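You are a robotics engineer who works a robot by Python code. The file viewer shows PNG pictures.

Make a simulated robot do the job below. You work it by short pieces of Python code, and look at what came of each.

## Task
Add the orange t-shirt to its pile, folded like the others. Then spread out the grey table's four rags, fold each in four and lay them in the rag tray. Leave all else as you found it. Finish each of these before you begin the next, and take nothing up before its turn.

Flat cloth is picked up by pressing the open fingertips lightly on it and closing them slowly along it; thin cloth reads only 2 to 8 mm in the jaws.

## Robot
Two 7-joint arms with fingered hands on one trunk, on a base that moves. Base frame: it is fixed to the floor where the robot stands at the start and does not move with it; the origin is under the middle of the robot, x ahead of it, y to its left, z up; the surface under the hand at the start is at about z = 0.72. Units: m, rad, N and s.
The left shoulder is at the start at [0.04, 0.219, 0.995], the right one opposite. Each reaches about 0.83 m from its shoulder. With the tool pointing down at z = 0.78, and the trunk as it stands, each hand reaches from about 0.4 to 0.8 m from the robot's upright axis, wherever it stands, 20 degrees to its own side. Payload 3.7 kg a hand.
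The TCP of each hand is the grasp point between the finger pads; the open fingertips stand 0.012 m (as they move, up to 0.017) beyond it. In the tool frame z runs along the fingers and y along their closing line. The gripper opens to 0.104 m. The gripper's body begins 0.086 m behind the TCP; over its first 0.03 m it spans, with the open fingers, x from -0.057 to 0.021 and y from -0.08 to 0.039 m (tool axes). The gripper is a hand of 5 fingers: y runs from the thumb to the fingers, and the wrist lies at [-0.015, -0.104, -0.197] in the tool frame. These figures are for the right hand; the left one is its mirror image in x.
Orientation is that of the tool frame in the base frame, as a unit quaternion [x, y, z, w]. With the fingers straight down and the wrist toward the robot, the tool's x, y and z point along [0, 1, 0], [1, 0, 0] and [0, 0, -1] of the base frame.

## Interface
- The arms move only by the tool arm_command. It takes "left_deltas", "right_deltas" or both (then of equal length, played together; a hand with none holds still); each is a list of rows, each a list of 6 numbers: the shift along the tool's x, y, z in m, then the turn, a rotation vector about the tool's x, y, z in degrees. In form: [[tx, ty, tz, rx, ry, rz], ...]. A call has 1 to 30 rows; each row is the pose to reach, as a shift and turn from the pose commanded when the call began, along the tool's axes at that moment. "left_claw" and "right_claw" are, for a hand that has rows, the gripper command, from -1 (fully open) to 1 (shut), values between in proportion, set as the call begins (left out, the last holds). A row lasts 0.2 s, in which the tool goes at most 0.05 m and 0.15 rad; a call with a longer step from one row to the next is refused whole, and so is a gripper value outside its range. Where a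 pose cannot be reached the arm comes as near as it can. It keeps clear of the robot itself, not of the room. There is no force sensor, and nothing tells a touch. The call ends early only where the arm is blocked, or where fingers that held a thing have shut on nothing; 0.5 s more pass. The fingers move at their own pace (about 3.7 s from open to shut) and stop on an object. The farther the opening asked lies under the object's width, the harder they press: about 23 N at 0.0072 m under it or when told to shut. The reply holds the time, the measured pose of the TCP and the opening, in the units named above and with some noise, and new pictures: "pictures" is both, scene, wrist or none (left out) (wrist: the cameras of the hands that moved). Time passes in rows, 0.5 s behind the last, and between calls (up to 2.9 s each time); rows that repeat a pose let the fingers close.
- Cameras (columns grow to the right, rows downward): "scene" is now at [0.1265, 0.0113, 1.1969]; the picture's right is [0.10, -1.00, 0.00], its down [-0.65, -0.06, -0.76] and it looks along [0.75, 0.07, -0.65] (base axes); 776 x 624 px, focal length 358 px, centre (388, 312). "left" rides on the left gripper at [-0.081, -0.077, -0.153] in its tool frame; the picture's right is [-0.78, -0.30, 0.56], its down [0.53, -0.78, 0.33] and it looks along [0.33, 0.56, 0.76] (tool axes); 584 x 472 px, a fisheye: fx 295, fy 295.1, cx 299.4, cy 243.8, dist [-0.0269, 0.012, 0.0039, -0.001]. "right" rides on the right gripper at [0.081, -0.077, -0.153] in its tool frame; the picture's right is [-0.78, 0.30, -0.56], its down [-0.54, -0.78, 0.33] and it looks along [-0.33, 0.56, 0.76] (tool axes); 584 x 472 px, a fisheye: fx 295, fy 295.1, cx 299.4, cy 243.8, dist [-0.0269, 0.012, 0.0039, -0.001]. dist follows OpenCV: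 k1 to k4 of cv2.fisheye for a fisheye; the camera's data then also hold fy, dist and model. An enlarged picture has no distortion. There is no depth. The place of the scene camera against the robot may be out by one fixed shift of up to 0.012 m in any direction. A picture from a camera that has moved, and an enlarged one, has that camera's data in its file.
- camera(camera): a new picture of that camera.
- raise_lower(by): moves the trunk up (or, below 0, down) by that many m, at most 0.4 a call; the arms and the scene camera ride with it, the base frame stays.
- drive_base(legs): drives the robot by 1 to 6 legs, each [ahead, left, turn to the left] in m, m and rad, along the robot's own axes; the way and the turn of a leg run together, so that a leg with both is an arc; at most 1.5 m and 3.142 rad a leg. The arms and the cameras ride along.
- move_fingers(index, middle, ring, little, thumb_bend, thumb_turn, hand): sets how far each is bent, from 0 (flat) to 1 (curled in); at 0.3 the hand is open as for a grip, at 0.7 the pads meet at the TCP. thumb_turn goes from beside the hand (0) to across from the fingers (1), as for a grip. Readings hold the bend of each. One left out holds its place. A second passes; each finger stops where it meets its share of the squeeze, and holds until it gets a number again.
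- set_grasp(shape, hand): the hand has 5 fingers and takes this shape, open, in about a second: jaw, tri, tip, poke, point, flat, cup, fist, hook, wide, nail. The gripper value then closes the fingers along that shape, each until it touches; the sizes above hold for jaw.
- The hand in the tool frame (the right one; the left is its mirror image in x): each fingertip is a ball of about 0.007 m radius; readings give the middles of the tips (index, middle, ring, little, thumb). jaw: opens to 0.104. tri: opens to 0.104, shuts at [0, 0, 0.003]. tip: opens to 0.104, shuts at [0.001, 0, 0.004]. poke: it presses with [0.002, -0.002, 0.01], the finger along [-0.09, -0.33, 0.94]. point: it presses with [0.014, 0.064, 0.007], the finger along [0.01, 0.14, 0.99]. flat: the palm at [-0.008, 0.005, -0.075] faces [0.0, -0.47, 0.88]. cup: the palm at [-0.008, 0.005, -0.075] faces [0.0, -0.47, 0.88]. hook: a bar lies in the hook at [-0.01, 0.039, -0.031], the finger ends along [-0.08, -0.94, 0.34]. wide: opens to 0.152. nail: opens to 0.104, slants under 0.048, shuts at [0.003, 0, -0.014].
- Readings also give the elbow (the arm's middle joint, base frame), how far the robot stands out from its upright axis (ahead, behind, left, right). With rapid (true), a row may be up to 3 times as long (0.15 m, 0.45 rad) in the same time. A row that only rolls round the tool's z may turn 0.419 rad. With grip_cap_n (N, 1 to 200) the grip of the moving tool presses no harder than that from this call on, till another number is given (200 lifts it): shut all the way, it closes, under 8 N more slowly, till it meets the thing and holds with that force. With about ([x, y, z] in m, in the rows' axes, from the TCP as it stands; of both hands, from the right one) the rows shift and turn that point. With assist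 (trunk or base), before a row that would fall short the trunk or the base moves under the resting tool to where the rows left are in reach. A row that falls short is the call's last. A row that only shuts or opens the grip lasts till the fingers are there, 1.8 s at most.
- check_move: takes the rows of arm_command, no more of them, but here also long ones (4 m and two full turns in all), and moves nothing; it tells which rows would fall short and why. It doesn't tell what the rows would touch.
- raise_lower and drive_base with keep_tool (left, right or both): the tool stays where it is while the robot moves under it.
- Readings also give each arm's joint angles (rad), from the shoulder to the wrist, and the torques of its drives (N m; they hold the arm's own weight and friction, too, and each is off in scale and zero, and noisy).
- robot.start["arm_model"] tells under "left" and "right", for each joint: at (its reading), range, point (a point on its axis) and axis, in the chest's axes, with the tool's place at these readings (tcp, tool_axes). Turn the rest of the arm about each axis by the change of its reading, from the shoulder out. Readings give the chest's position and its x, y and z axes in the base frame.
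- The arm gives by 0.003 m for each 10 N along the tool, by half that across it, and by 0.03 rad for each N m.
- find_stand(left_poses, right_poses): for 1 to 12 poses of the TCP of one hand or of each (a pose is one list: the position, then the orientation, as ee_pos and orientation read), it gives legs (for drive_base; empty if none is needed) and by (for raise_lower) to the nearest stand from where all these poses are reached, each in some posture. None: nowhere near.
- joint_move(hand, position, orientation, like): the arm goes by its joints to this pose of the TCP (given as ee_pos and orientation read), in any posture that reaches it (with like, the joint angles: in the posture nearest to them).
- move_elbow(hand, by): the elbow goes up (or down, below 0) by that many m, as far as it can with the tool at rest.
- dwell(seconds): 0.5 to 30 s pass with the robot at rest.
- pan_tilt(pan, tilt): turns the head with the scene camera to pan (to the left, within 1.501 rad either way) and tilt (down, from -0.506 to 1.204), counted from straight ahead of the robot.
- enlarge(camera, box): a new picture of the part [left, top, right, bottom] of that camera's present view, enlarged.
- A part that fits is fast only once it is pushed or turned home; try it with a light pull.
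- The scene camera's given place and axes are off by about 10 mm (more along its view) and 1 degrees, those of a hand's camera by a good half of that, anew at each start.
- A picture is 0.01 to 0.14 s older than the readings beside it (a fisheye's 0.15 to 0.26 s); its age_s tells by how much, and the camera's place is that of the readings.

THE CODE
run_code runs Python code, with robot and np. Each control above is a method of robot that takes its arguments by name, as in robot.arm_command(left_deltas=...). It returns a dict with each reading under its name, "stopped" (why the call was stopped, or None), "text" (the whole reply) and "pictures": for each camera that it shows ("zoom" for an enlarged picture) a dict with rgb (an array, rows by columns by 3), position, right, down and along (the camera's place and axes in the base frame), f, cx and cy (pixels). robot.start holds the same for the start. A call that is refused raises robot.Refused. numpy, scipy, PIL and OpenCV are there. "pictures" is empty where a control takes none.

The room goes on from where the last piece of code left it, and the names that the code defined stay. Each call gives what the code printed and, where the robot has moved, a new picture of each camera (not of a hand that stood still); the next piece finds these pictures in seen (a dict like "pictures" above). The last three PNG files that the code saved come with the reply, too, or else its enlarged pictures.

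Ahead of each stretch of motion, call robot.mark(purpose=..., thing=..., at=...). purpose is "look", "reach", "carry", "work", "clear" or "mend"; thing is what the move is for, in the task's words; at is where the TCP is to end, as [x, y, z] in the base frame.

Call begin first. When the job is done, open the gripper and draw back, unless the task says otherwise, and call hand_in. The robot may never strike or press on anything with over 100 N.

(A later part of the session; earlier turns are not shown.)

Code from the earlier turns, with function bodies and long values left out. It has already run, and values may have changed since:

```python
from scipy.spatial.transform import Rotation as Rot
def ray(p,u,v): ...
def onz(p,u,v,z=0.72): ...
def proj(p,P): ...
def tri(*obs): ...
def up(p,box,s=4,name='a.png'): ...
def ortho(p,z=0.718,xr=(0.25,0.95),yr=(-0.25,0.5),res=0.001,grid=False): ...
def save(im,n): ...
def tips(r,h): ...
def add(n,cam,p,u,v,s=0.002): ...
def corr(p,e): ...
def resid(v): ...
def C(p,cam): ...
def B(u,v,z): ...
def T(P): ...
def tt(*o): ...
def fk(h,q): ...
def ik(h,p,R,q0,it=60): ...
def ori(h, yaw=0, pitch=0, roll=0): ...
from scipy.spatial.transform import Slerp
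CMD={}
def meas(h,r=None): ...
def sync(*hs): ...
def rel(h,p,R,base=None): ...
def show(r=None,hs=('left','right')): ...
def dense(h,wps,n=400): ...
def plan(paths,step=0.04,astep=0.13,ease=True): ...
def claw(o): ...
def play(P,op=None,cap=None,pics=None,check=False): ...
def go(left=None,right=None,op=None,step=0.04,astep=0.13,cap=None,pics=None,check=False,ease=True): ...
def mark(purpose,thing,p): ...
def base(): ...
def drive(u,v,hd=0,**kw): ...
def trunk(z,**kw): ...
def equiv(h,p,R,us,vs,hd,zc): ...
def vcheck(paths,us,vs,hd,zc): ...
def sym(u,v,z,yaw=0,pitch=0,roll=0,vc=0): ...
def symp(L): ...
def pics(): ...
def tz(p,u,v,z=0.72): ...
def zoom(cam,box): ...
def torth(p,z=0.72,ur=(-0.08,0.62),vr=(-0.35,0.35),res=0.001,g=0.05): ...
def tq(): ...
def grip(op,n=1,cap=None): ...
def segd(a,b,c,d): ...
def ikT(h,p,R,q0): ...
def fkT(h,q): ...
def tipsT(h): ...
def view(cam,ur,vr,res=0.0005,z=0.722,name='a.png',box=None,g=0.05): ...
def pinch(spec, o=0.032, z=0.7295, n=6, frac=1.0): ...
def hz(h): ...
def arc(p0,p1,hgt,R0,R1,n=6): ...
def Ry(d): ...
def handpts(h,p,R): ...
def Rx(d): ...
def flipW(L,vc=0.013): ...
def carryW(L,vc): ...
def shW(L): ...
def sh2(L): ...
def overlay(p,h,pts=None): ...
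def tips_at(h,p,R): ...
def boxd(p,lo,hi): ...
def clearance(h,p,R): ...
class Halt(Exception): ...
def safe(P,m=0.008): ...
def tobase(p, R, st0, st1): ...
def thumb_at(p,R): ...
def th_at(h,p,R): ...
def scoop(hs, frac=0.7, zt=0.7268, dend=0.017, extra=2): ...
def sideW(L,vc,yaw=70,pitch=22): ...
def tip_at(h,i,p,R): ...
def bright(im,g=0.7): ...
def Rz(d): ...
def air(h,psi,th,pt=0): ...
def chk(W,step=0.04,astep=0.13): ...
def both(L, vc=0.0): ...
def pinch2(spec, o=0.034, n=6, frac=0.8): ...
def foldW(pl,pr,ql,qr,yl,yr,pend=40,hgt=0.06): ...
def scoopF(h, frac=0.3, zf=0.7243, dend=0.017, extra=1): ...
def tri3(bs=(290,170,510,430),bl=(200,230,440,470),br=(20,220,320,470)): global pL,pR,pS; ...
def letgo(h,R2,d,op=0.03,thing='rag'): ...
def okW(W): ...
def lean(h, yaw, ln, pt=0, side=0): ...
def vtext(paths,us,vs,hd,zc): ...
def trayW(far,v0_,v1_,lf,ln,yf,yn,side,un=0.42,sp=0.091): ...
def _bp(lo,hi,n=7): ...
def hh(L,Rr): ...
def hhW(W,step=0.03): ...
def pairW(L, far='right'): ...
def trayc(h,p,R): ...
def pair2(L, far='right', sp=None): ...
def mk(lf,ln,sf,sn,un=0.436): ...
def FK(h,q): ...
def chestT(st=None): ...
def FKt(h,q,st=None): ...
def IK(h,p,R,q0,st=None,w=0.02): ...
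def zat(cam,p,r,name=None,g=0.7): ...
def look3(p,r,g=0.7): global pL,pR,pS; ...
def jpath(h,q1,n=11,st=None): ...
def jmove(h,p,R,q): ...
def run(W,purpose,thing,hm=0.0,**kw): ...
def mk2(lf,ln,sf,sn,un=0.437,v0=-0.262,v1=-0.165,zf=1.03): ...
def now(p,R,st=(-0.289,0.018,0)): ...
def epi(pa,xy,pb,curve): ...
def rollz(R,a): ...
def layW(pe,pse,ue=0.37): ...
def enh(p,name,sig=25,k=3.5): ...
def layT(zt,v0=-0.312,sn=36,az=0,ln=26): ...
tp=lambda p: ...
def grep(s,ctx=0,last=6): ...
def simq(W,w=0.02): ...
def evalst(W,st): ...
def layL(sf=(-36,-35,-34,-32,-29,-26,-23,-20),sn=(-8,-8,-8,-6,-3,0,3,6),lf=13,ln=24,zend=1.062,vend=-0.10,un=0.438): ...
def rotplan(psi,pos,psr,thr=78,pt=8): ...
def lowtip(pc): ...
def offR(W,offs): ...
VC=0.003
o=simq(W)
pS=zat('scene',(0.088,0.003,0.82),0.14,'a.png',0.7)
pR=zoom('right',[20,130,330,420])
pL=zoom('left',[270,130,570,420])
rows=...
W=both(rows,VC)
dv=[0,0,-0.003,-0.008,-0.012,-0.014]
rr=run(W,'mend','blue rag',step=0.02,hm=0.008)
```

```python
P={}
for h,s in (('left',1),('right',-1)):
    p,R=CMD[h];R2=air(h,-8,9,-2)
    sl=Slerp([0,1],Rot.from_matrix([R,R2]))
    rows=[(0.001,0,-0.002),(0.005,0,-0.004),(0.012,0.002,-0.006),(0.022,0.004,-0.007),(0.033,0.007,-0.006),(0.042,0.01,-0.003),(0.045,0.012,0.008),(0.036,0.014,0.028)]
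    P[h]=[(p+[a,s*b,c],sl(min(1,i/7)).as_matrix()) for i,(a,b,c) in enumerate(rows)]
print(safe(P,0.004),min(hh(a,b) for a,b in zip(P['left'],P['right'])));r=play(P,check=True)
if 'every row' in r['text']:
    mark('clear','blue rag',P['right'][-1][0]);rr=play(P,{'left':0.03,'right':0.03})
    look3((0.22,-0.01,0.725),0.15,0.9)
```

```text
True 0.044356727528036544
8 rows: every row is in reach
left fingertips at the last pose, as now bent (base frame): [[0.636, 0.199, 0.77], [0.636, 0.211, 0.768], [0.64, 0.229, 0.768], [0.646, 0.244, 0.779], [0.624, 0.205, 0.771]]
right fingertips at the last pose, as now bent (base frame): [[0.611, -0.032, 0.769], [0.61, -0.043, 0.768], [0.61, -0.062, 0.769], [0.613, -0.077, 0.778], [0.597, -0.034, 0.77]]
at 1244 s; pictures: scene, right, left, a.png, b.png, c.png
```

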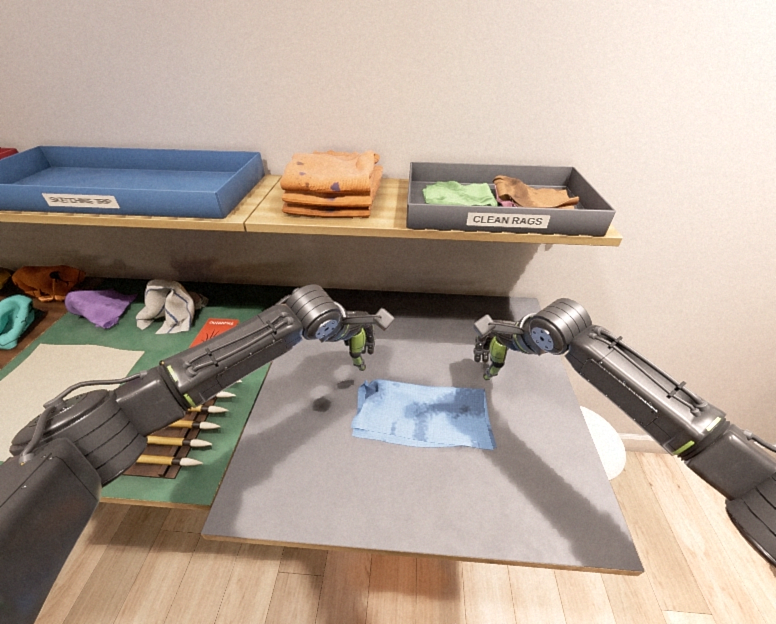

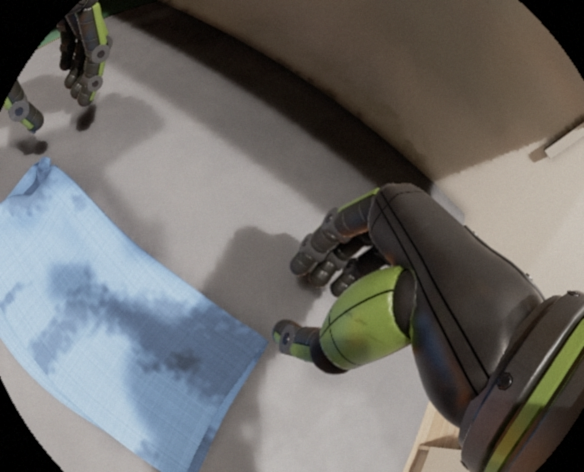

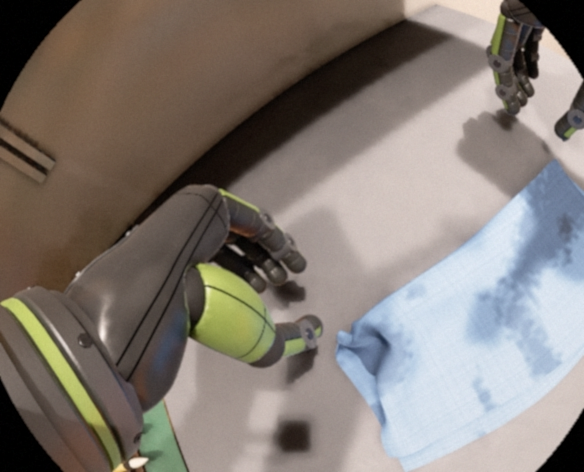

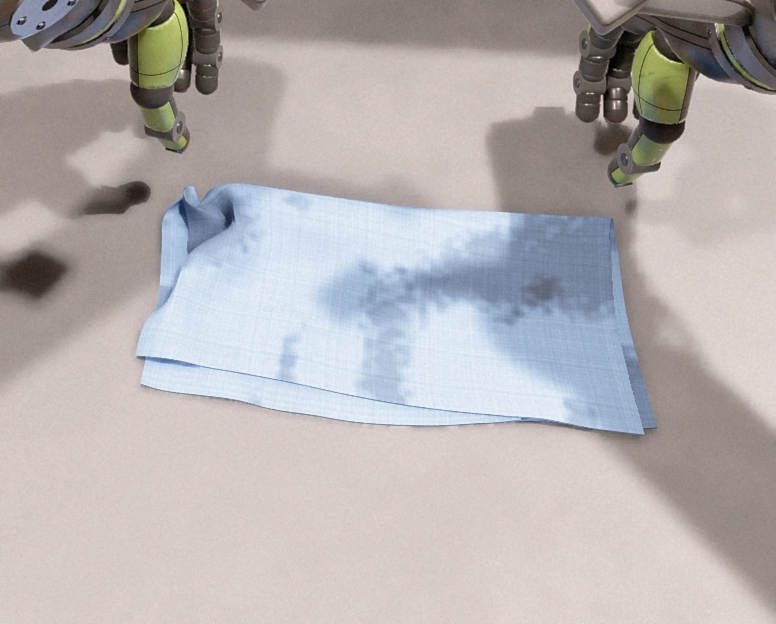

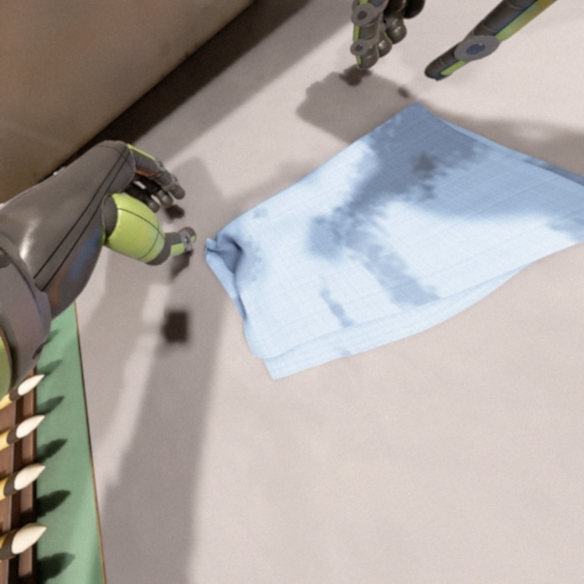

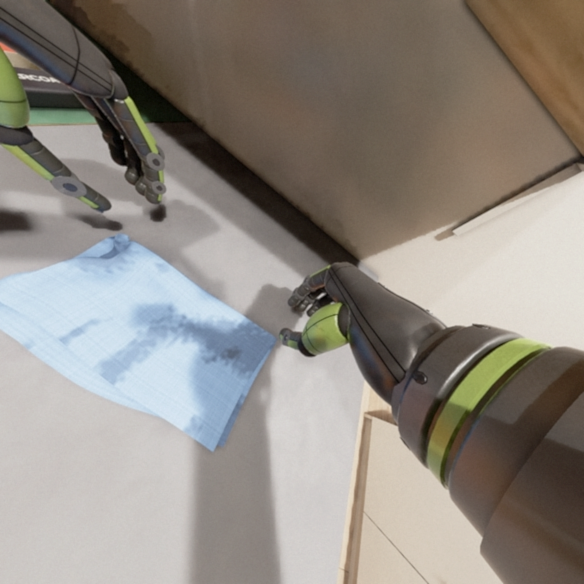

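```python
for n,xy,z in [('creaseR',(612,218),0.724),('creaseM',(400,206),0.726),('creaseM2',(340,198),0.727),('creaseM3',(470,210),0.725),('creaseL',(165,212),0.723),('topNL',(137,355),0.725),('botNL',(141,385),0.721),('topNR',(643,434),0.723),('botNR',(657,428),0.721),('topM',(390,402),0.724),('topM2',(330,389),0.724),('topM3',(460,413),0.724),('botM',(390,426),0.721),('Lm',(160,280),0.721),('Rm',(627,325),0.721)]: print(n,np.round(tz(pS,*xy,z),4))
print('pucker',tt((pS,190,187),(pL,207,240),(pR,116,236)))
look3((0.27,0.1,0.73),0.04,0.9)
```

```text
creaseR [ 0.2936 -0.1356  0.724 ]
creaseM [ 0.2912 -0.0152  0.726 ]
creaseM2 [0.2935 0.0192 0.727 ]
creaseM3 [ 0.2922 -0.0551  0.725 ]
creaseL [0.2789 0.1184 0.723 ]
topNL [0.186  0.1203 0.725 ]
botNL [0.1717 0.1163 0.721 ]
topNR [ 0.1631 -0.1338  0.723 ]
botNR [ 0.168  -0.1418  0.721 ]
topM [ 0.1702 -0.0096  0.724 ]
topM2 [0.175  0.0206 0.724 ]
topM3 [ 0.1669 -0.0443  0.724 ]
botM [ 0.159  -0.0098  0.721 ]
Lm [0.2347 0.1153 0.721 ]
Rm [ 0.2259 -0.1351  0.721 ]
pucker (array([0.286 , 0.1046, 0.7357]), array([0.0014, 0.0016, 0.0028]))
at 1244 s; pictures: a.png, b.png, c.png
```

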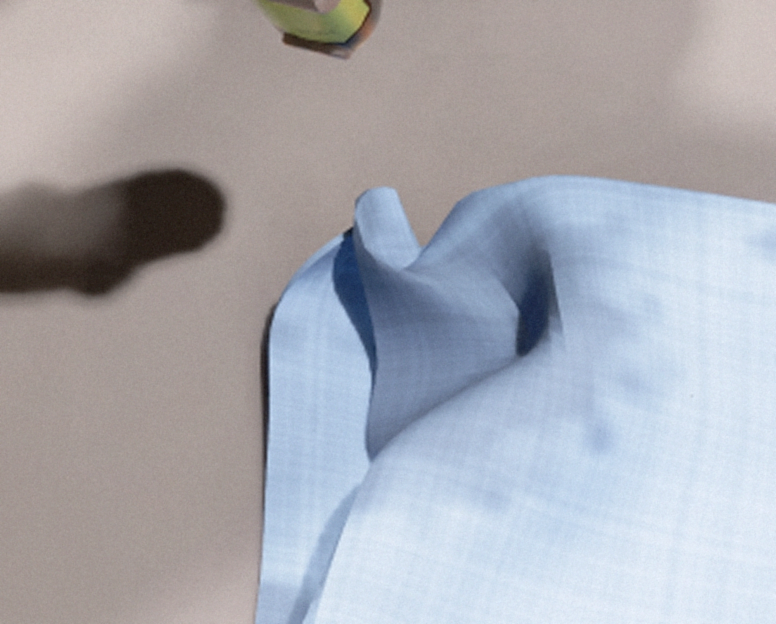

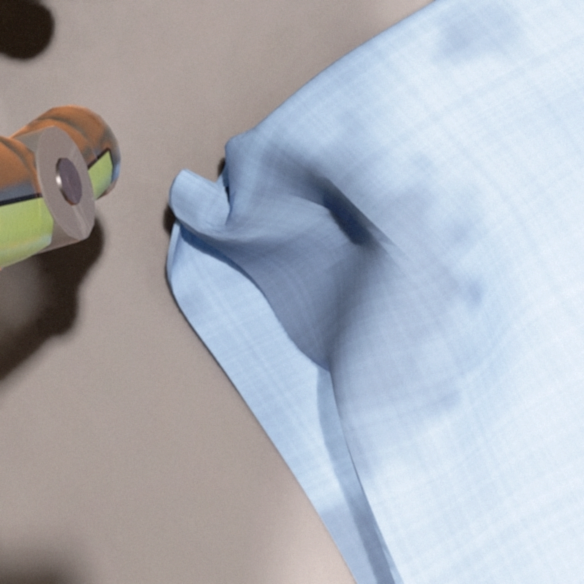

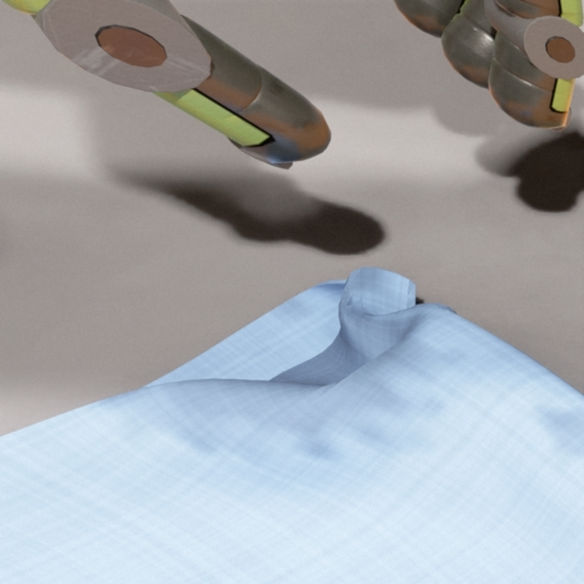

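```python
SP=0.0885
RN=lean('left',90,2,1.2);RF=lean('right',90,-0.5,1.2)
gn=np.array([0.189,-0.009]);gf=np.array([0.189+SP,-0.008])
W={'left':[((0.235,0.088,0.79),lean('left',50,3,1)),((0.192,0.018,0.773),lean('left',85,2,1.3)),((gn[0],gn[1],0.75),RN)],
   'right':[((0.298,-0.092,0.79),lean('right',50,2,1)),((0.282,-0.036,0.774),lean('right',85,0,1.3)),((gf[0],gf[1],0.752),RF)]}
print(hhW(W));chk(W)
o=simq(W)
for h in o: print(h);print(np.round(o[h][::4],2));print(np.round(o[h][-1],2))
print(IK('right',np.r_[gf,0.731],RF,o['right'][-1][:7]),clearance('right',np.r_[gf,0.752],RF))
```

```text
[0.077 0.088 0.1   0.113 0.104 0.092 0.08  0.059 0.029 0.012 0.009 0.009
 0.01 ]
12 True every row is in reach | left 
left
[[ 1.03  0.49 -1.15  1.42  0.8  -1.05  0.74  0.96  0.  ]
 [ 1.03  0.6  -1.2   1.61  0.94 -0.97  0.38  0.97  0.  ]
 [ 1.06  0.63 -1.25  1.67  1.17 -0.92 -0.08  0.98  0.  ]
 [ 1.07  0.48 -1.27  1.53  1.44 -0.99 -0.58  0.97  0.  ]]
[ 1.05  0.36 -1.3   1.4   1.48 -1.   -0.73  0.96  0.  ]
right
[[ 0.93  0.56 -0.97  1.42  0.83 -1.07  0.56  0.95  0.  ]
 [ 0.98  0.57 -1.01  1.41  1.05 -1.01  0.08  0.96  0.  ]
 [ 1.02  0.51 -1.02  1.3   1.3  -1.04 -0.45  0.96  0.  ]
 [ 1.07  0.33 -1.01  1.02  1.52 -1.22 -0.99  0.97  0.  ]]
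[ 1.08  0.2  -1.03  0.86  1.54 -1.24 -1.15  0.97  0.  ]
(array([ 1.0582,  0.182 , -1.0307,  0.7964,  1.5392, -1.2183, -1.205 ]), np.float64(5.13361404824706e-05)) {'shelf': np.float64(0.044261102207242733), 'tray': np.float64(0.05473221963155228), 'table': np.float64(0.13047057566665093), 'wall': np.float64(0.2638008271900614)}
at 1244 s; pictures: scene
```

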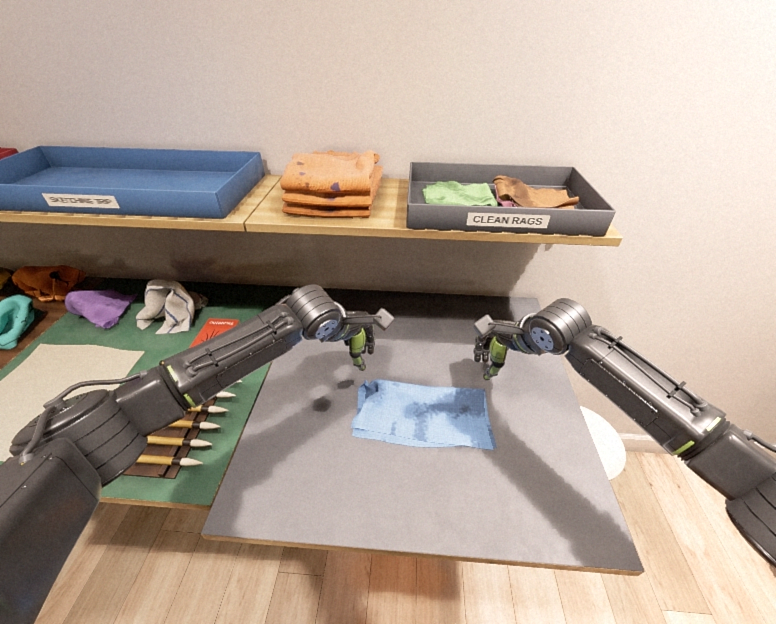

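```python
rr=run(W,'reach','blue rag',op={'left':0.046,'right':0.046},hm=0.006)
print(tipsT('left'));print(tipsT('right'));print(rr['left_joint angles'],rr['right_joint angles'])
pS=zat('scene',(0.23,-0.01,0.73),0.14,'a.png',0.8);pL=zat('left',(0.21,-0.01,0.73),0.08,'b.png',0.8);pR=zat('right',(0.27,-0.01,0.73),0.08,'c.png',0.8)
```

```text
[[ 0.1837 -0.0392  0.7462]
 [ 0.2001 -0.0402  0.7473]
 [ 0.2161 -0.0399  0.7516]
 [ 0.2313 -0.0407  0.7643]
 [ 0.1885  0.0223  0.7464]]
[[ 0.2714  0.0221  0.7477]
 [ 0.2889  0.0224  0.7486]
 [ 0.3059  0.0225  0.7522]
 [ 0.3211  0.0238  0.7638]
 [ 0.2775 -0.0381  0.7485]]
[1.066, 0.365, -1.314, 1.407, 1.491, -0.993, -0.721] [1.079, 0.213, -1.033, 0.873, 1.541, -1.244, -1.147]
at 1247 s; pictures: scene, right, left, a.png, b.png, c.png
```

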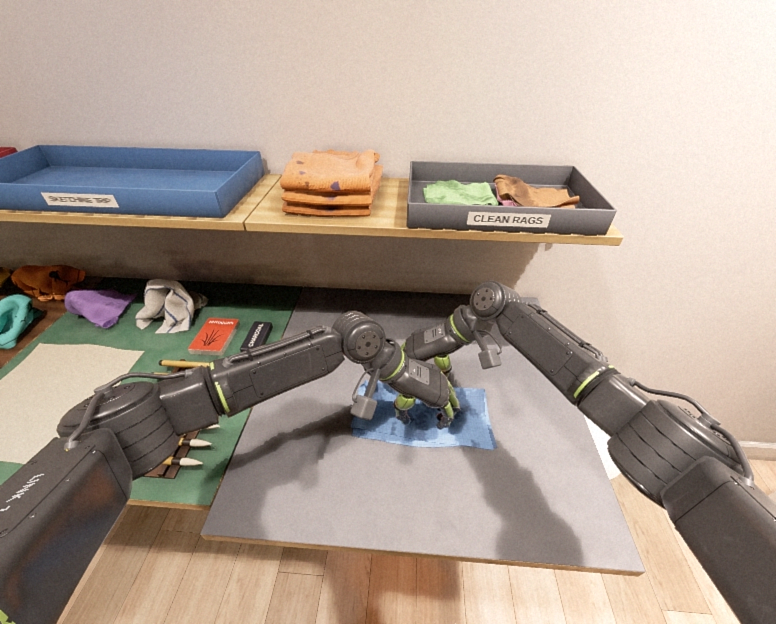

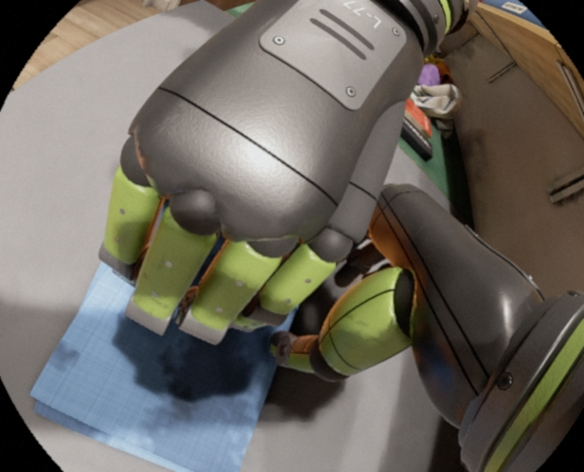

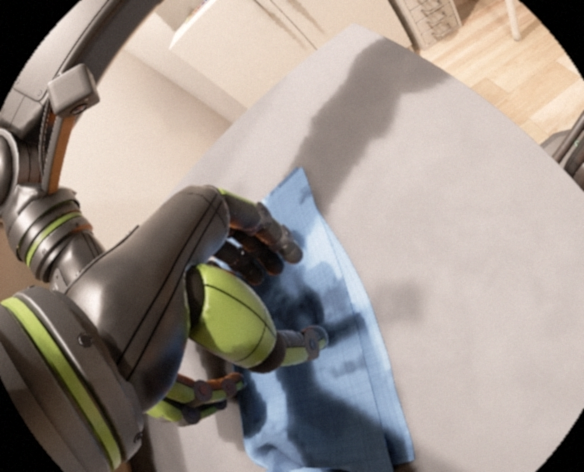

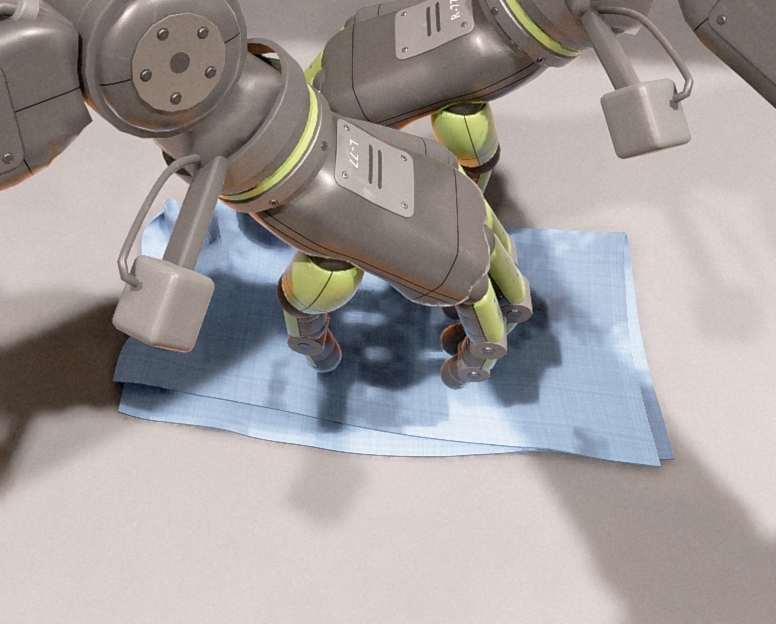

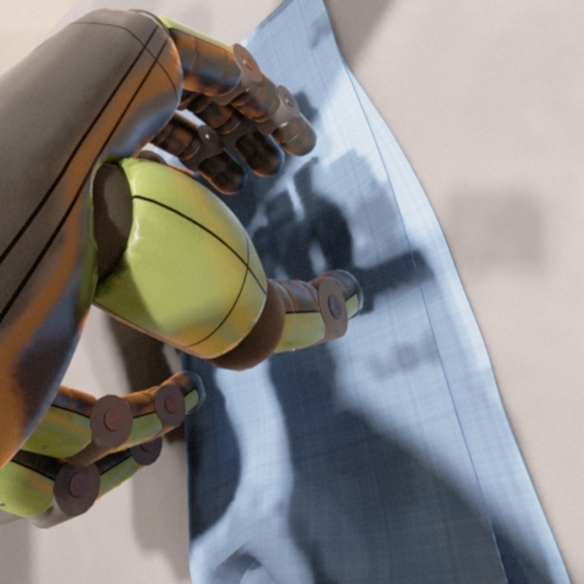

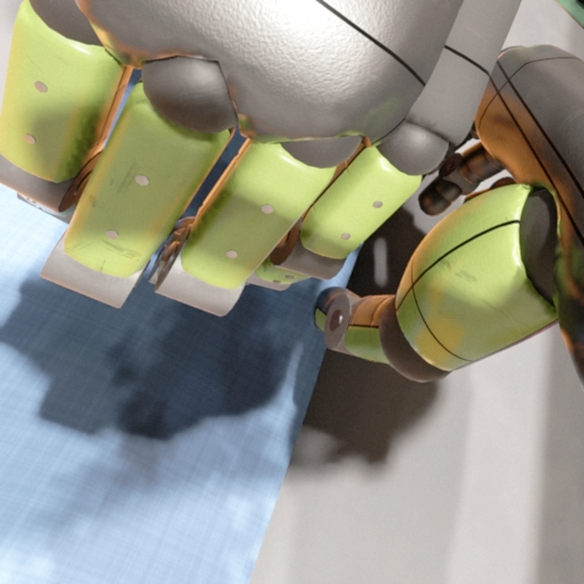

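```python
print('top edge by L',[np.round(tz(pL,*xy,0.723),4) for xy in ((372,135),(415,262),(450,400))])
print('crease by L',[np.round(tz(pL,*xy,0.726),4) for xy in ((180,360),(189,480))])
print('crease by R',[np.round(tz(pR,*xy,0.725),4) for xy in ((357,252),(322,370),(285,480))])
pl=C(seen['left'],'left');pr=C(seen['right'],'right')
print('R end by R',tz(pr,31,396,0.723),tz(pr,33,414,0.721),'L end by L',tz(pl,415,459,0.721))
```

```text
top edge by L [array([ 0.1654, -0.0383,  0.723 ]), array([0.1699, 0.0153, 0.723 ]), array([0.1772, 0.0581, 0.723 ])]
crease by L [array([0.2887, 0.0054, 0.726 ]), array([0.2929, 0.0499, 0.726 ])]
crease by R [array([ 0.2906, -0.0031,  0.725 ]), array([ 0.2926, -0.0527,  0.725 ]), array([ 0.2924, -0.0887,  0.725 ])]
R end by R [ 0.163  -0.1345  0.723 ] [ 0.1676 -0.144   0.721 ] L end by L [0.1677 0.1148 0.721 ]
at 1247 s; pictures: none, as the robot has not moved
```

```python
SP=0.0865
gn=np.array([0.1875,-0.011]);gf=np.array([0.1875+SP,-0.009])
P={h:[(np.r_[g,z+d],R) for d in (0.012,0.004,0)] for h,g,R,z in (('left',gn,RN,0.7286),('right',gf,RF,0.7310))}
print(min(hh(a,b) for a,b in zip(P['left'],P['right'])))
mark('reach','blue rag',P['right'][-1][0]);rr=play(P)
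print({h:np.round((meas(h)[0]-CMD[h][0])*1000,1) for h in P})
print(tipsT('left'));print(tipsT('right'))
pS=zat('scene',(0.23,-0.01,0.73),0.14,'a.png',0.8);pL=zat('left',(0.21,-0.01,0.73),0.08,'b.png',0.8);pR=zat('right',(0.27,-0.01,0.73),0.08,'c.png',0.8)
```

```text
0.007821064776378485
{'left': array([ 0.5, -0.2,  2.1]), 'right': array([0.4, 0.1, 2.6])}
[[ 0.1829 -0.0412  0.7272]
 [ 0.1992 -0.0422  0.7283]
 [ 0.2153 -0.0418  0.7326]
 [ 0.2305 -0.0426  0.7453]
 [ 0.1876  0.0203  0.7273]]
[[ 0.268   0.0207  0.7297]
 [ 0.2849  0.0207  0.7321]
 [ 0.3024  0.0211  0.7343]
 [ 0.3176  0.0224  0.7459]
 [ 0.274  -0.0395  0.7305]]
at 1248 s; pictures: scene, right, left, a.png, b.png, c.png
```

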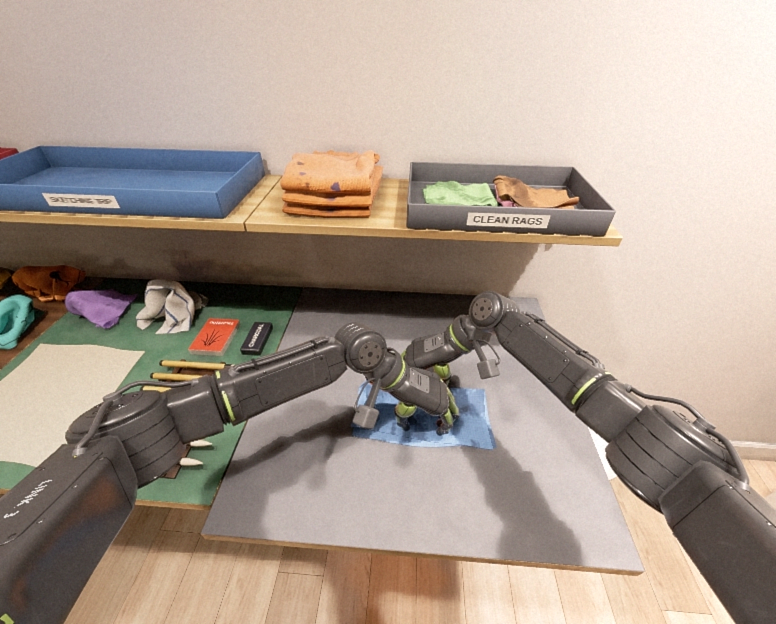

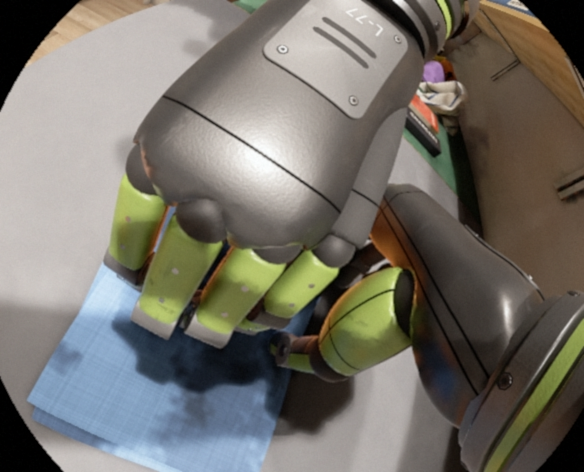

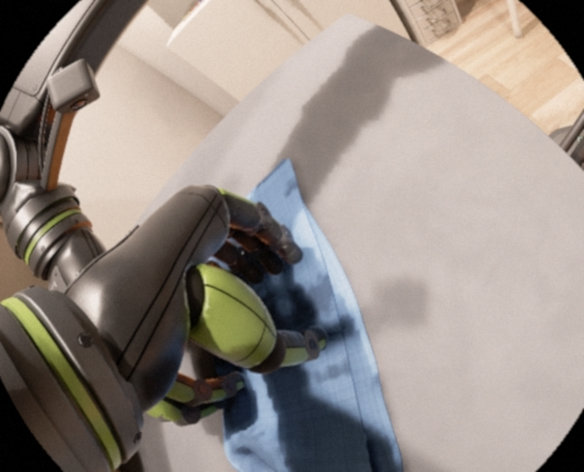

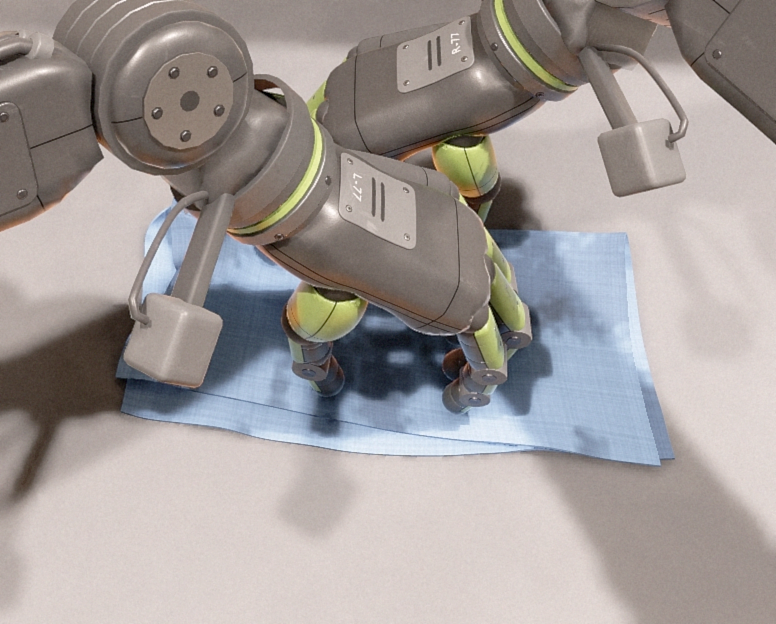

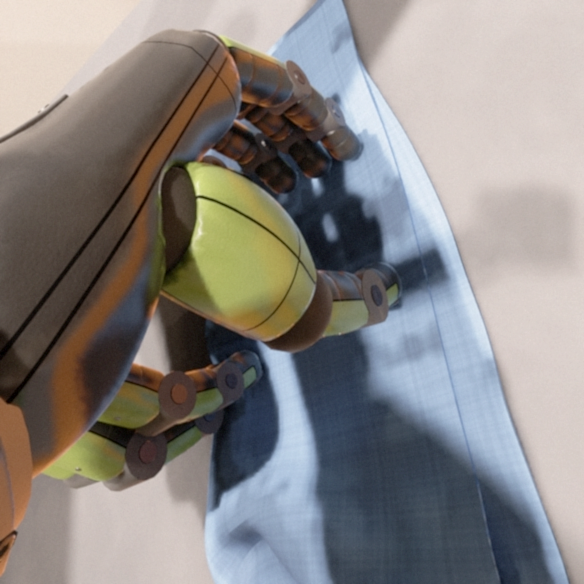

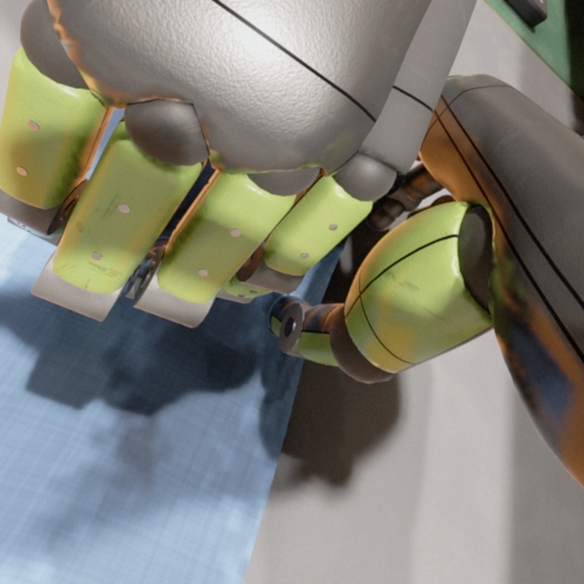

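```python
P={h:[(CMD[h][0]+[0,0,d+e],CMD[h][1]) for d in (0.0002,0.0003,0.0003,0.0003,0.0003,0.0001,0,0,0)] for h,e in (('left',-0.0001),('right',0.0004))}
mark('work','blue rag',P['right'][-1][0])
rr=play(P,{'left':0,'right':0},cap=15)
print({h:np.round((meas(h)[0]-CMD[h][0])*1000,1) for h in P})
for h in ('left','right'): print(np.array(rr[h+'_fingertips'])[[0,1,4]],rr[h+'_opening'])
pS=zat('scene',(0.23,-0.01,0.73),0.14,'a.png',0.8);pL=zat('left',(0.21,-0.01,0.73),0.08,'b.png',0.8);pR=zat('right',(0.27,-0.01,0.73),0.08,'c.png',0.8)
```

```text
{'left': array([2.1, 0.2, 3.3]), 'right': array([-0.5,  1.7,  2.5])}
[[-0.0061  0.0029  0.0035]
 [ 0.0113  0.0037  0.0039]
 [ 0.0011 -0.0121  0.0043]] 0.0
[[ 0.0022  0.0009  0.0026]
 [-0.0112  0.0005  0.0037]
 [-0.0027 -0.014   0.0027]] 0.0
at 1252 s; pictures: scene, right, left, a.png, b.png, c.png
```

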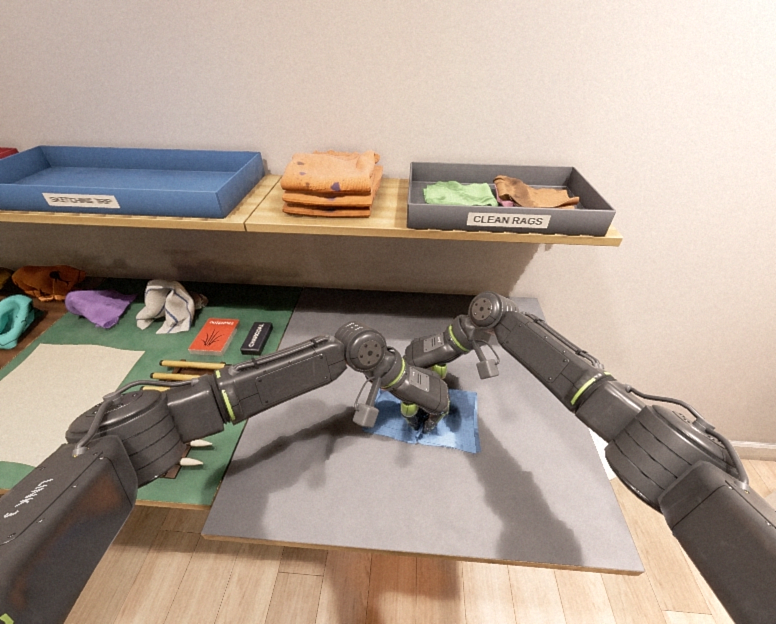

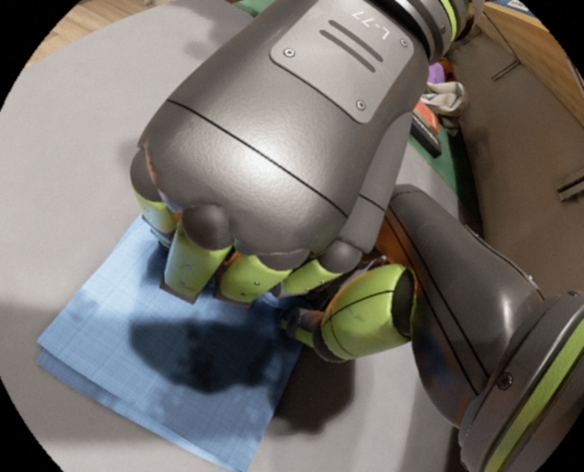

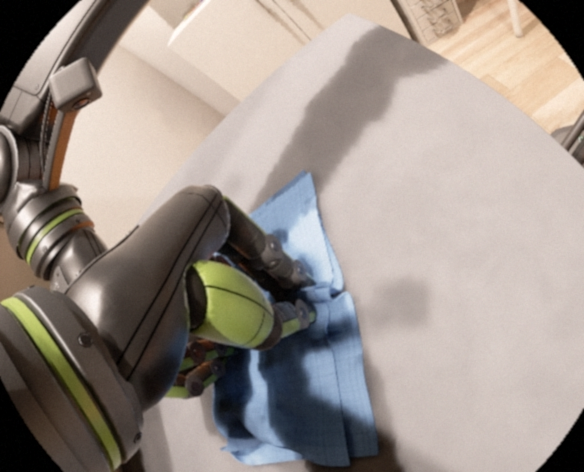

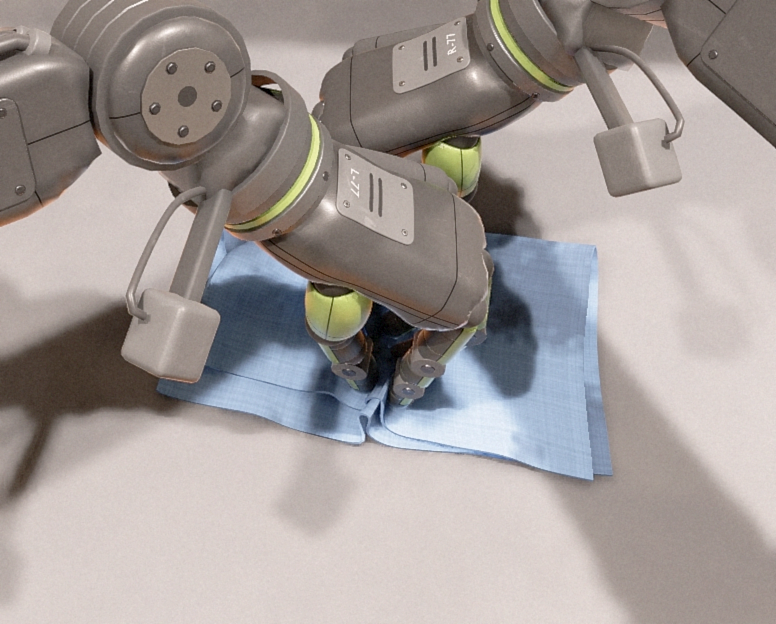

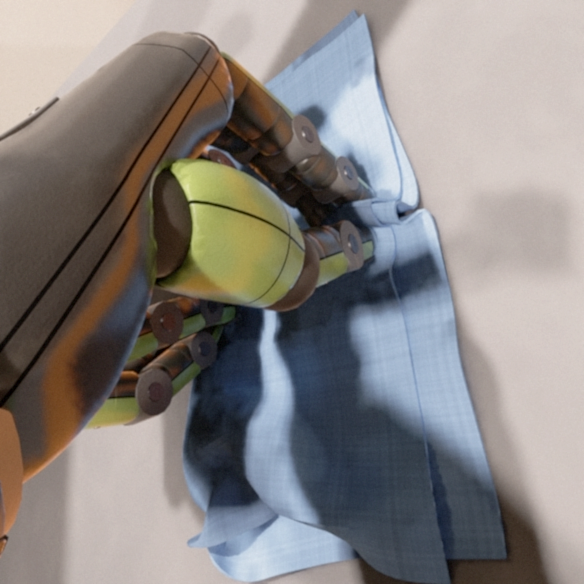

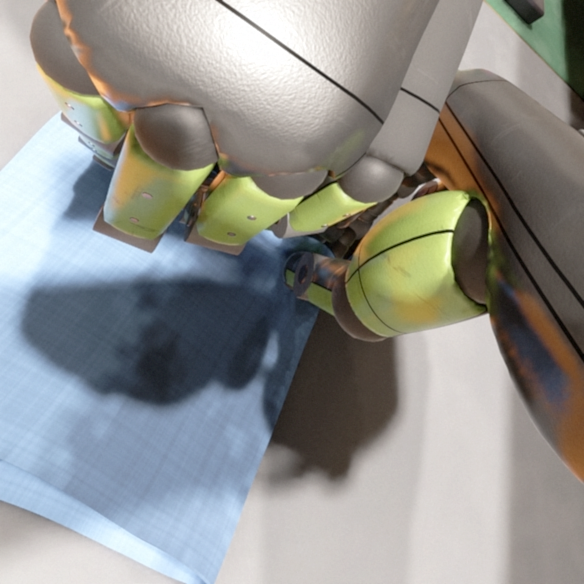

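```python
W=pair2([(0.1875,-0.01,0.775,0,3,0,0,1),(0.174,-0.006,0.90,5,13,-5,1,1),(0.165,0.005,1.075,10,20,-10,0,0)])
print(hhW(W));chk(W)
rr=run(W,'carry','blue rag',step=0.033,hm=0.004)
for h in ('left','right'): print(np.array(rr[h+'_fingertips'])[[0,1,4],1],rr[h+'_joint angles'])
```

```text
[0.008 0.009 0.01  0.009 0.009 0.009 0.008 0.008 0.008 0.007 0.007 0.007]
9 True every row is in reach | left 
[ 0.0029  0.0045 -0.0121] [1.621, 0.449, -1.091, 1.784, 1.573, -1.346, -0.323]
[-0.0002  0.0018 -0.014 ] [1.484, 0.363, -0.876, 1.323, 1.682, -1.442, -0.675]
at 1254 s; pictures: scene, right, left
```

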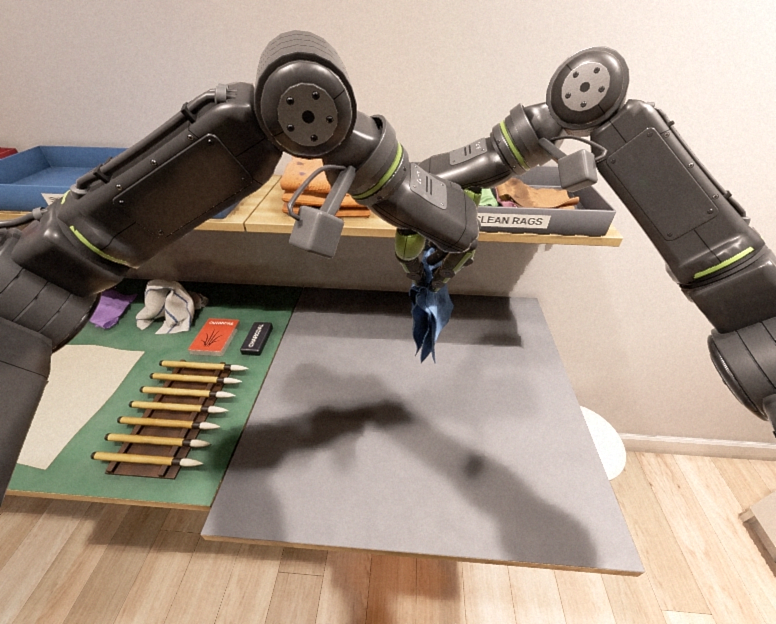

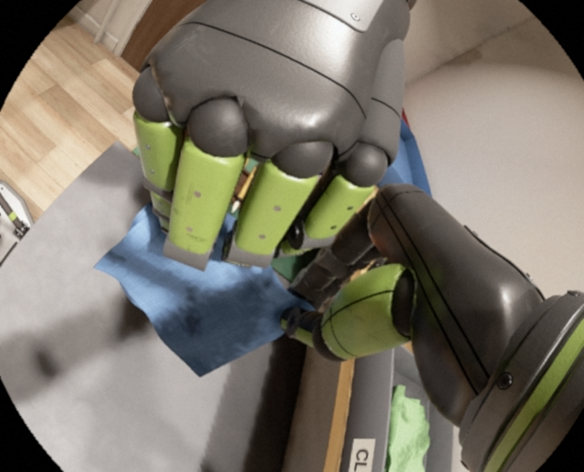

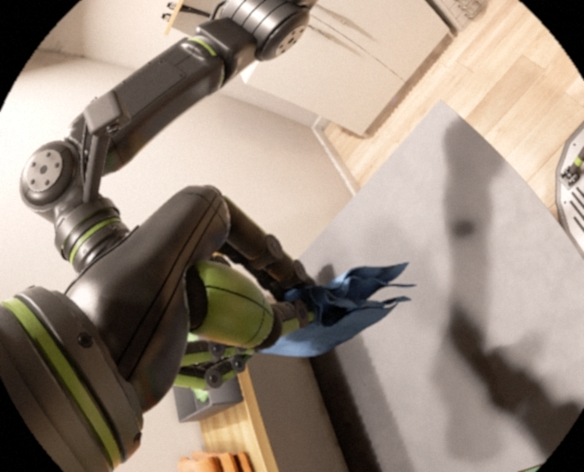

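```python
look3((0.2,0.0,1.01),0.1,0.7)
```

```text
at 1256 s; pictures: a.png, b.png, c.png
```

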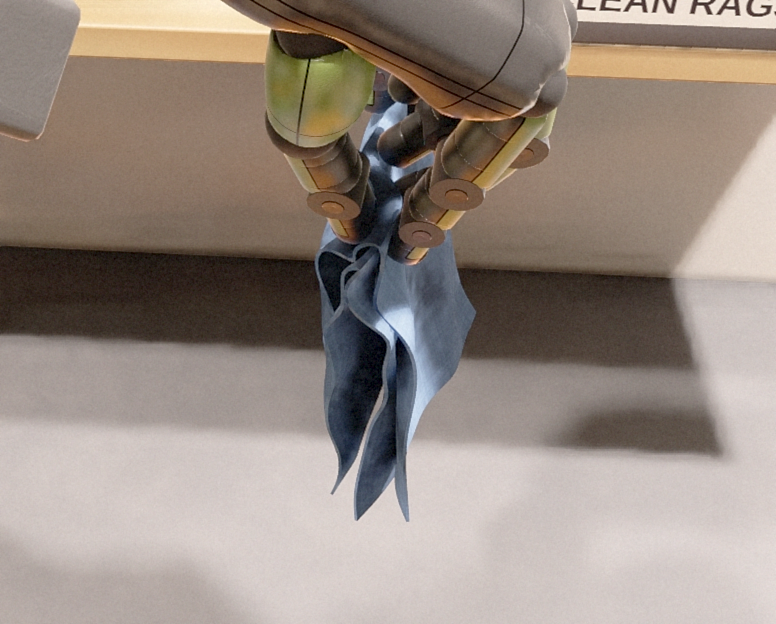

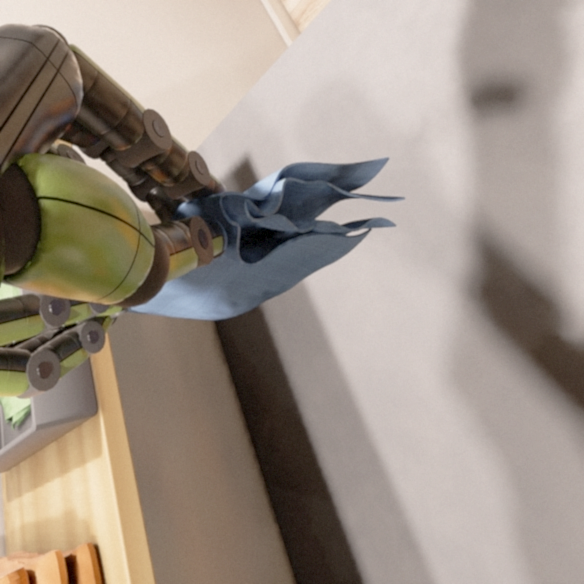

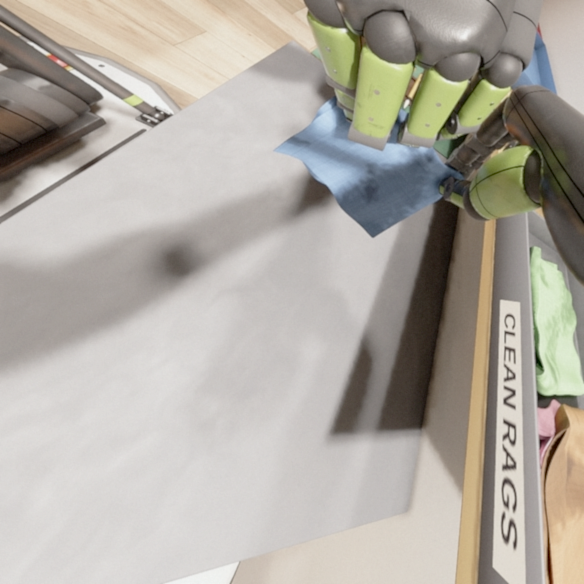

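```python
print('outer right near',tt((pS,408,521),(pL,388,158),(pR,276,151)),'inner right',tt((pS,357,520),(pL,404,198)),'left',tt((pS,333,494),(pL,396,225)),'far right',tt((pS,475,312),(pR,372,237)))
mark('carry','blue rag',(0.33,0.09,1.2))
rr=trunk(1.23)
rr=drive(-0.19,-0.02,15.5)
for h in ('left','right'): print(CMD[h][0],np.array(rr[h+'_fingertips'])[[0,1,4],1],rr[h+'_joint angles'])
pS=zat('scene',(0.48,0.0,1.06),0.2,'a.png')
```

```text
outer right near (array([ 0.1373, -0.0086,  0.9688]), array([0.0003, 0.0016, 0.0019])) inner right (array([0.1439, 0.0086, 0.9599]), array([0.0001, 0.0001])) left (array([0.1548, 0.0176, 0.9607]), array([0.0002, 0.0002])) far right (array([ 0.2543, -0.0393,  0.9692]), array([0.0002, 0.0002]))
trunk [0.0296, 0.1746, 1.2277] None
base [-0.188 -0.026 15.411] None
[0.2537 0.0842 1.1996] [ 0.0029  0.0045 -0.0121] [1.632, 0.45, -1.093, 1.789, 1.578, -1.347, -0.318]
[0.3359 0.108  1.2021] [ 0.0009  0.0018 -0.0135] [1.489, 0.368, -0.88, 1.33, 1.689, -1.436, -0.67]
at 1260 s; pictures: scene, right, left, a.png
```

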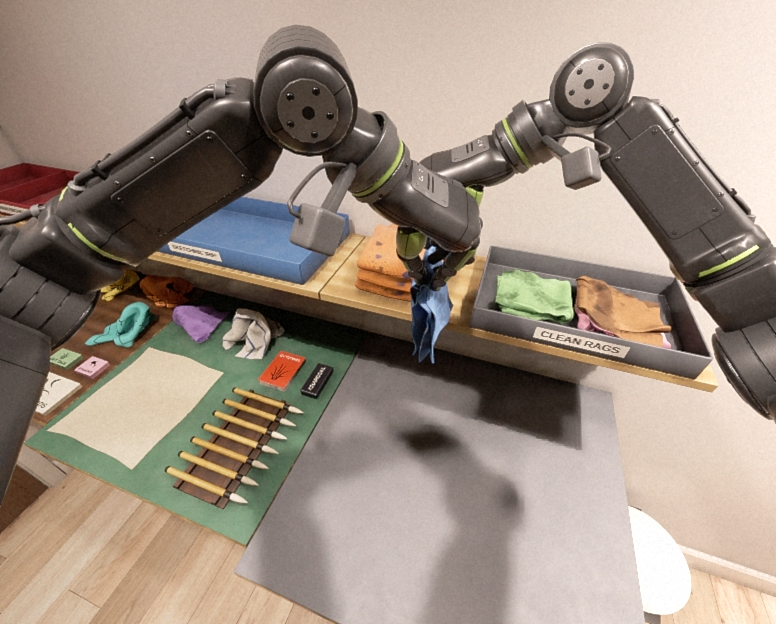

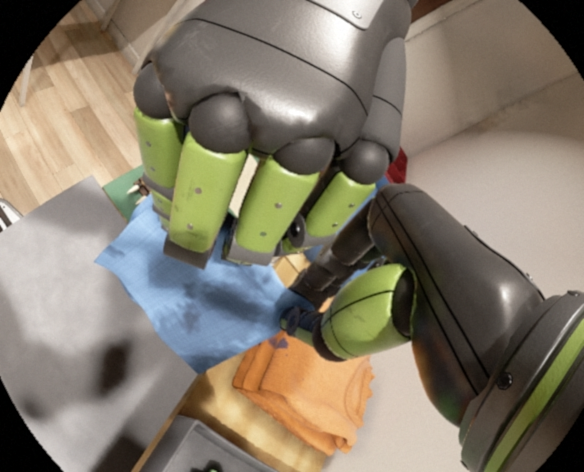

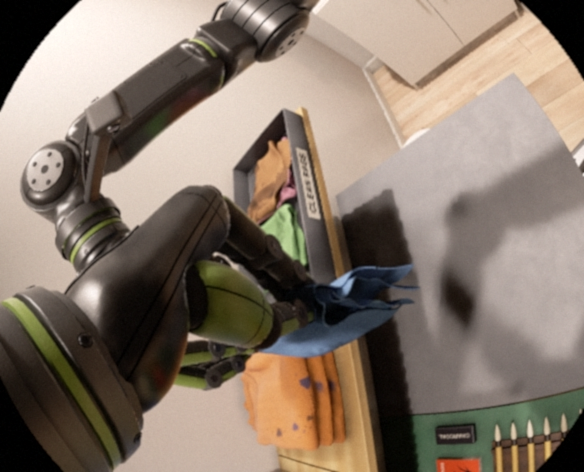

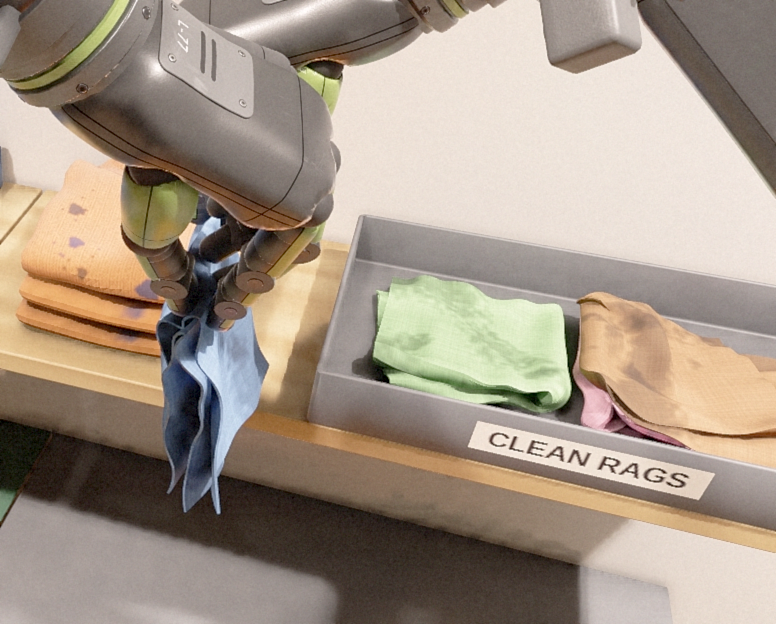

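```python
for n,xy,z in [('rimNL',(318,372),1.07),('rimFL',(361,214),1.07),('gNL',(374,358),1.05),('gFL',(391,283),1.045),('gFR',(565,307),1.05),('gNR',(568,385),1.06)]: print(n,np.round(tz(pS,*xy,z),4))
SP=0.088;un=0.443
LA=[(0.34,0.10,1.226,12,23,-26,-5,8),(un-0.012,0.101,1.224,14.5,25.5,-39,-8,1),(un,0.096,1.185,14.5,25.5,-38,-8,0),(un,0.09,1.155,14.5,25.5,-36,-8,0)]
LT2=[(un,0.055,1.152,14.5,25.5,-33,-6,0),(un,0.016,1.145,14.5,25.5,-30,-3,0),(un,-0.025,1.132,14.5,25.5,-27,1,0),(un,-0.063,1.112,14.5,25.5,-24,5,0),(un,-0.092,1.086,14.5,25.5,-21,9,0)]
W=pair2(LA+LT2);print(hhW(W).min());chk(W)
P=plan(W,0.02,0.12);print({h:np.min([trayc(h,*x) for x in P[h]],0) for h in P})
```

```text
rimNL [0.3851 0.036  1.07  ]
rimFL [0.5941 0.0361 1.07  ]
gNL [0.4383 0.0036 1.05  ]
gFL [0.5424 0.0021 1.045 ]
gFR [ 0.5467 -0.1205  1.05  ]
gNR [ 0.4396 -0.116   1.06  ]
0.001
13 True every row is in reach | left 
{'right': array([0.082, 0.03 , 0.098, 0.058, 0.039, 0.038]), 'left': array([0.037, 0.115, 0.155, 0.057, 0.042, 0.039])}
at 1261 s; pictures: scene
```

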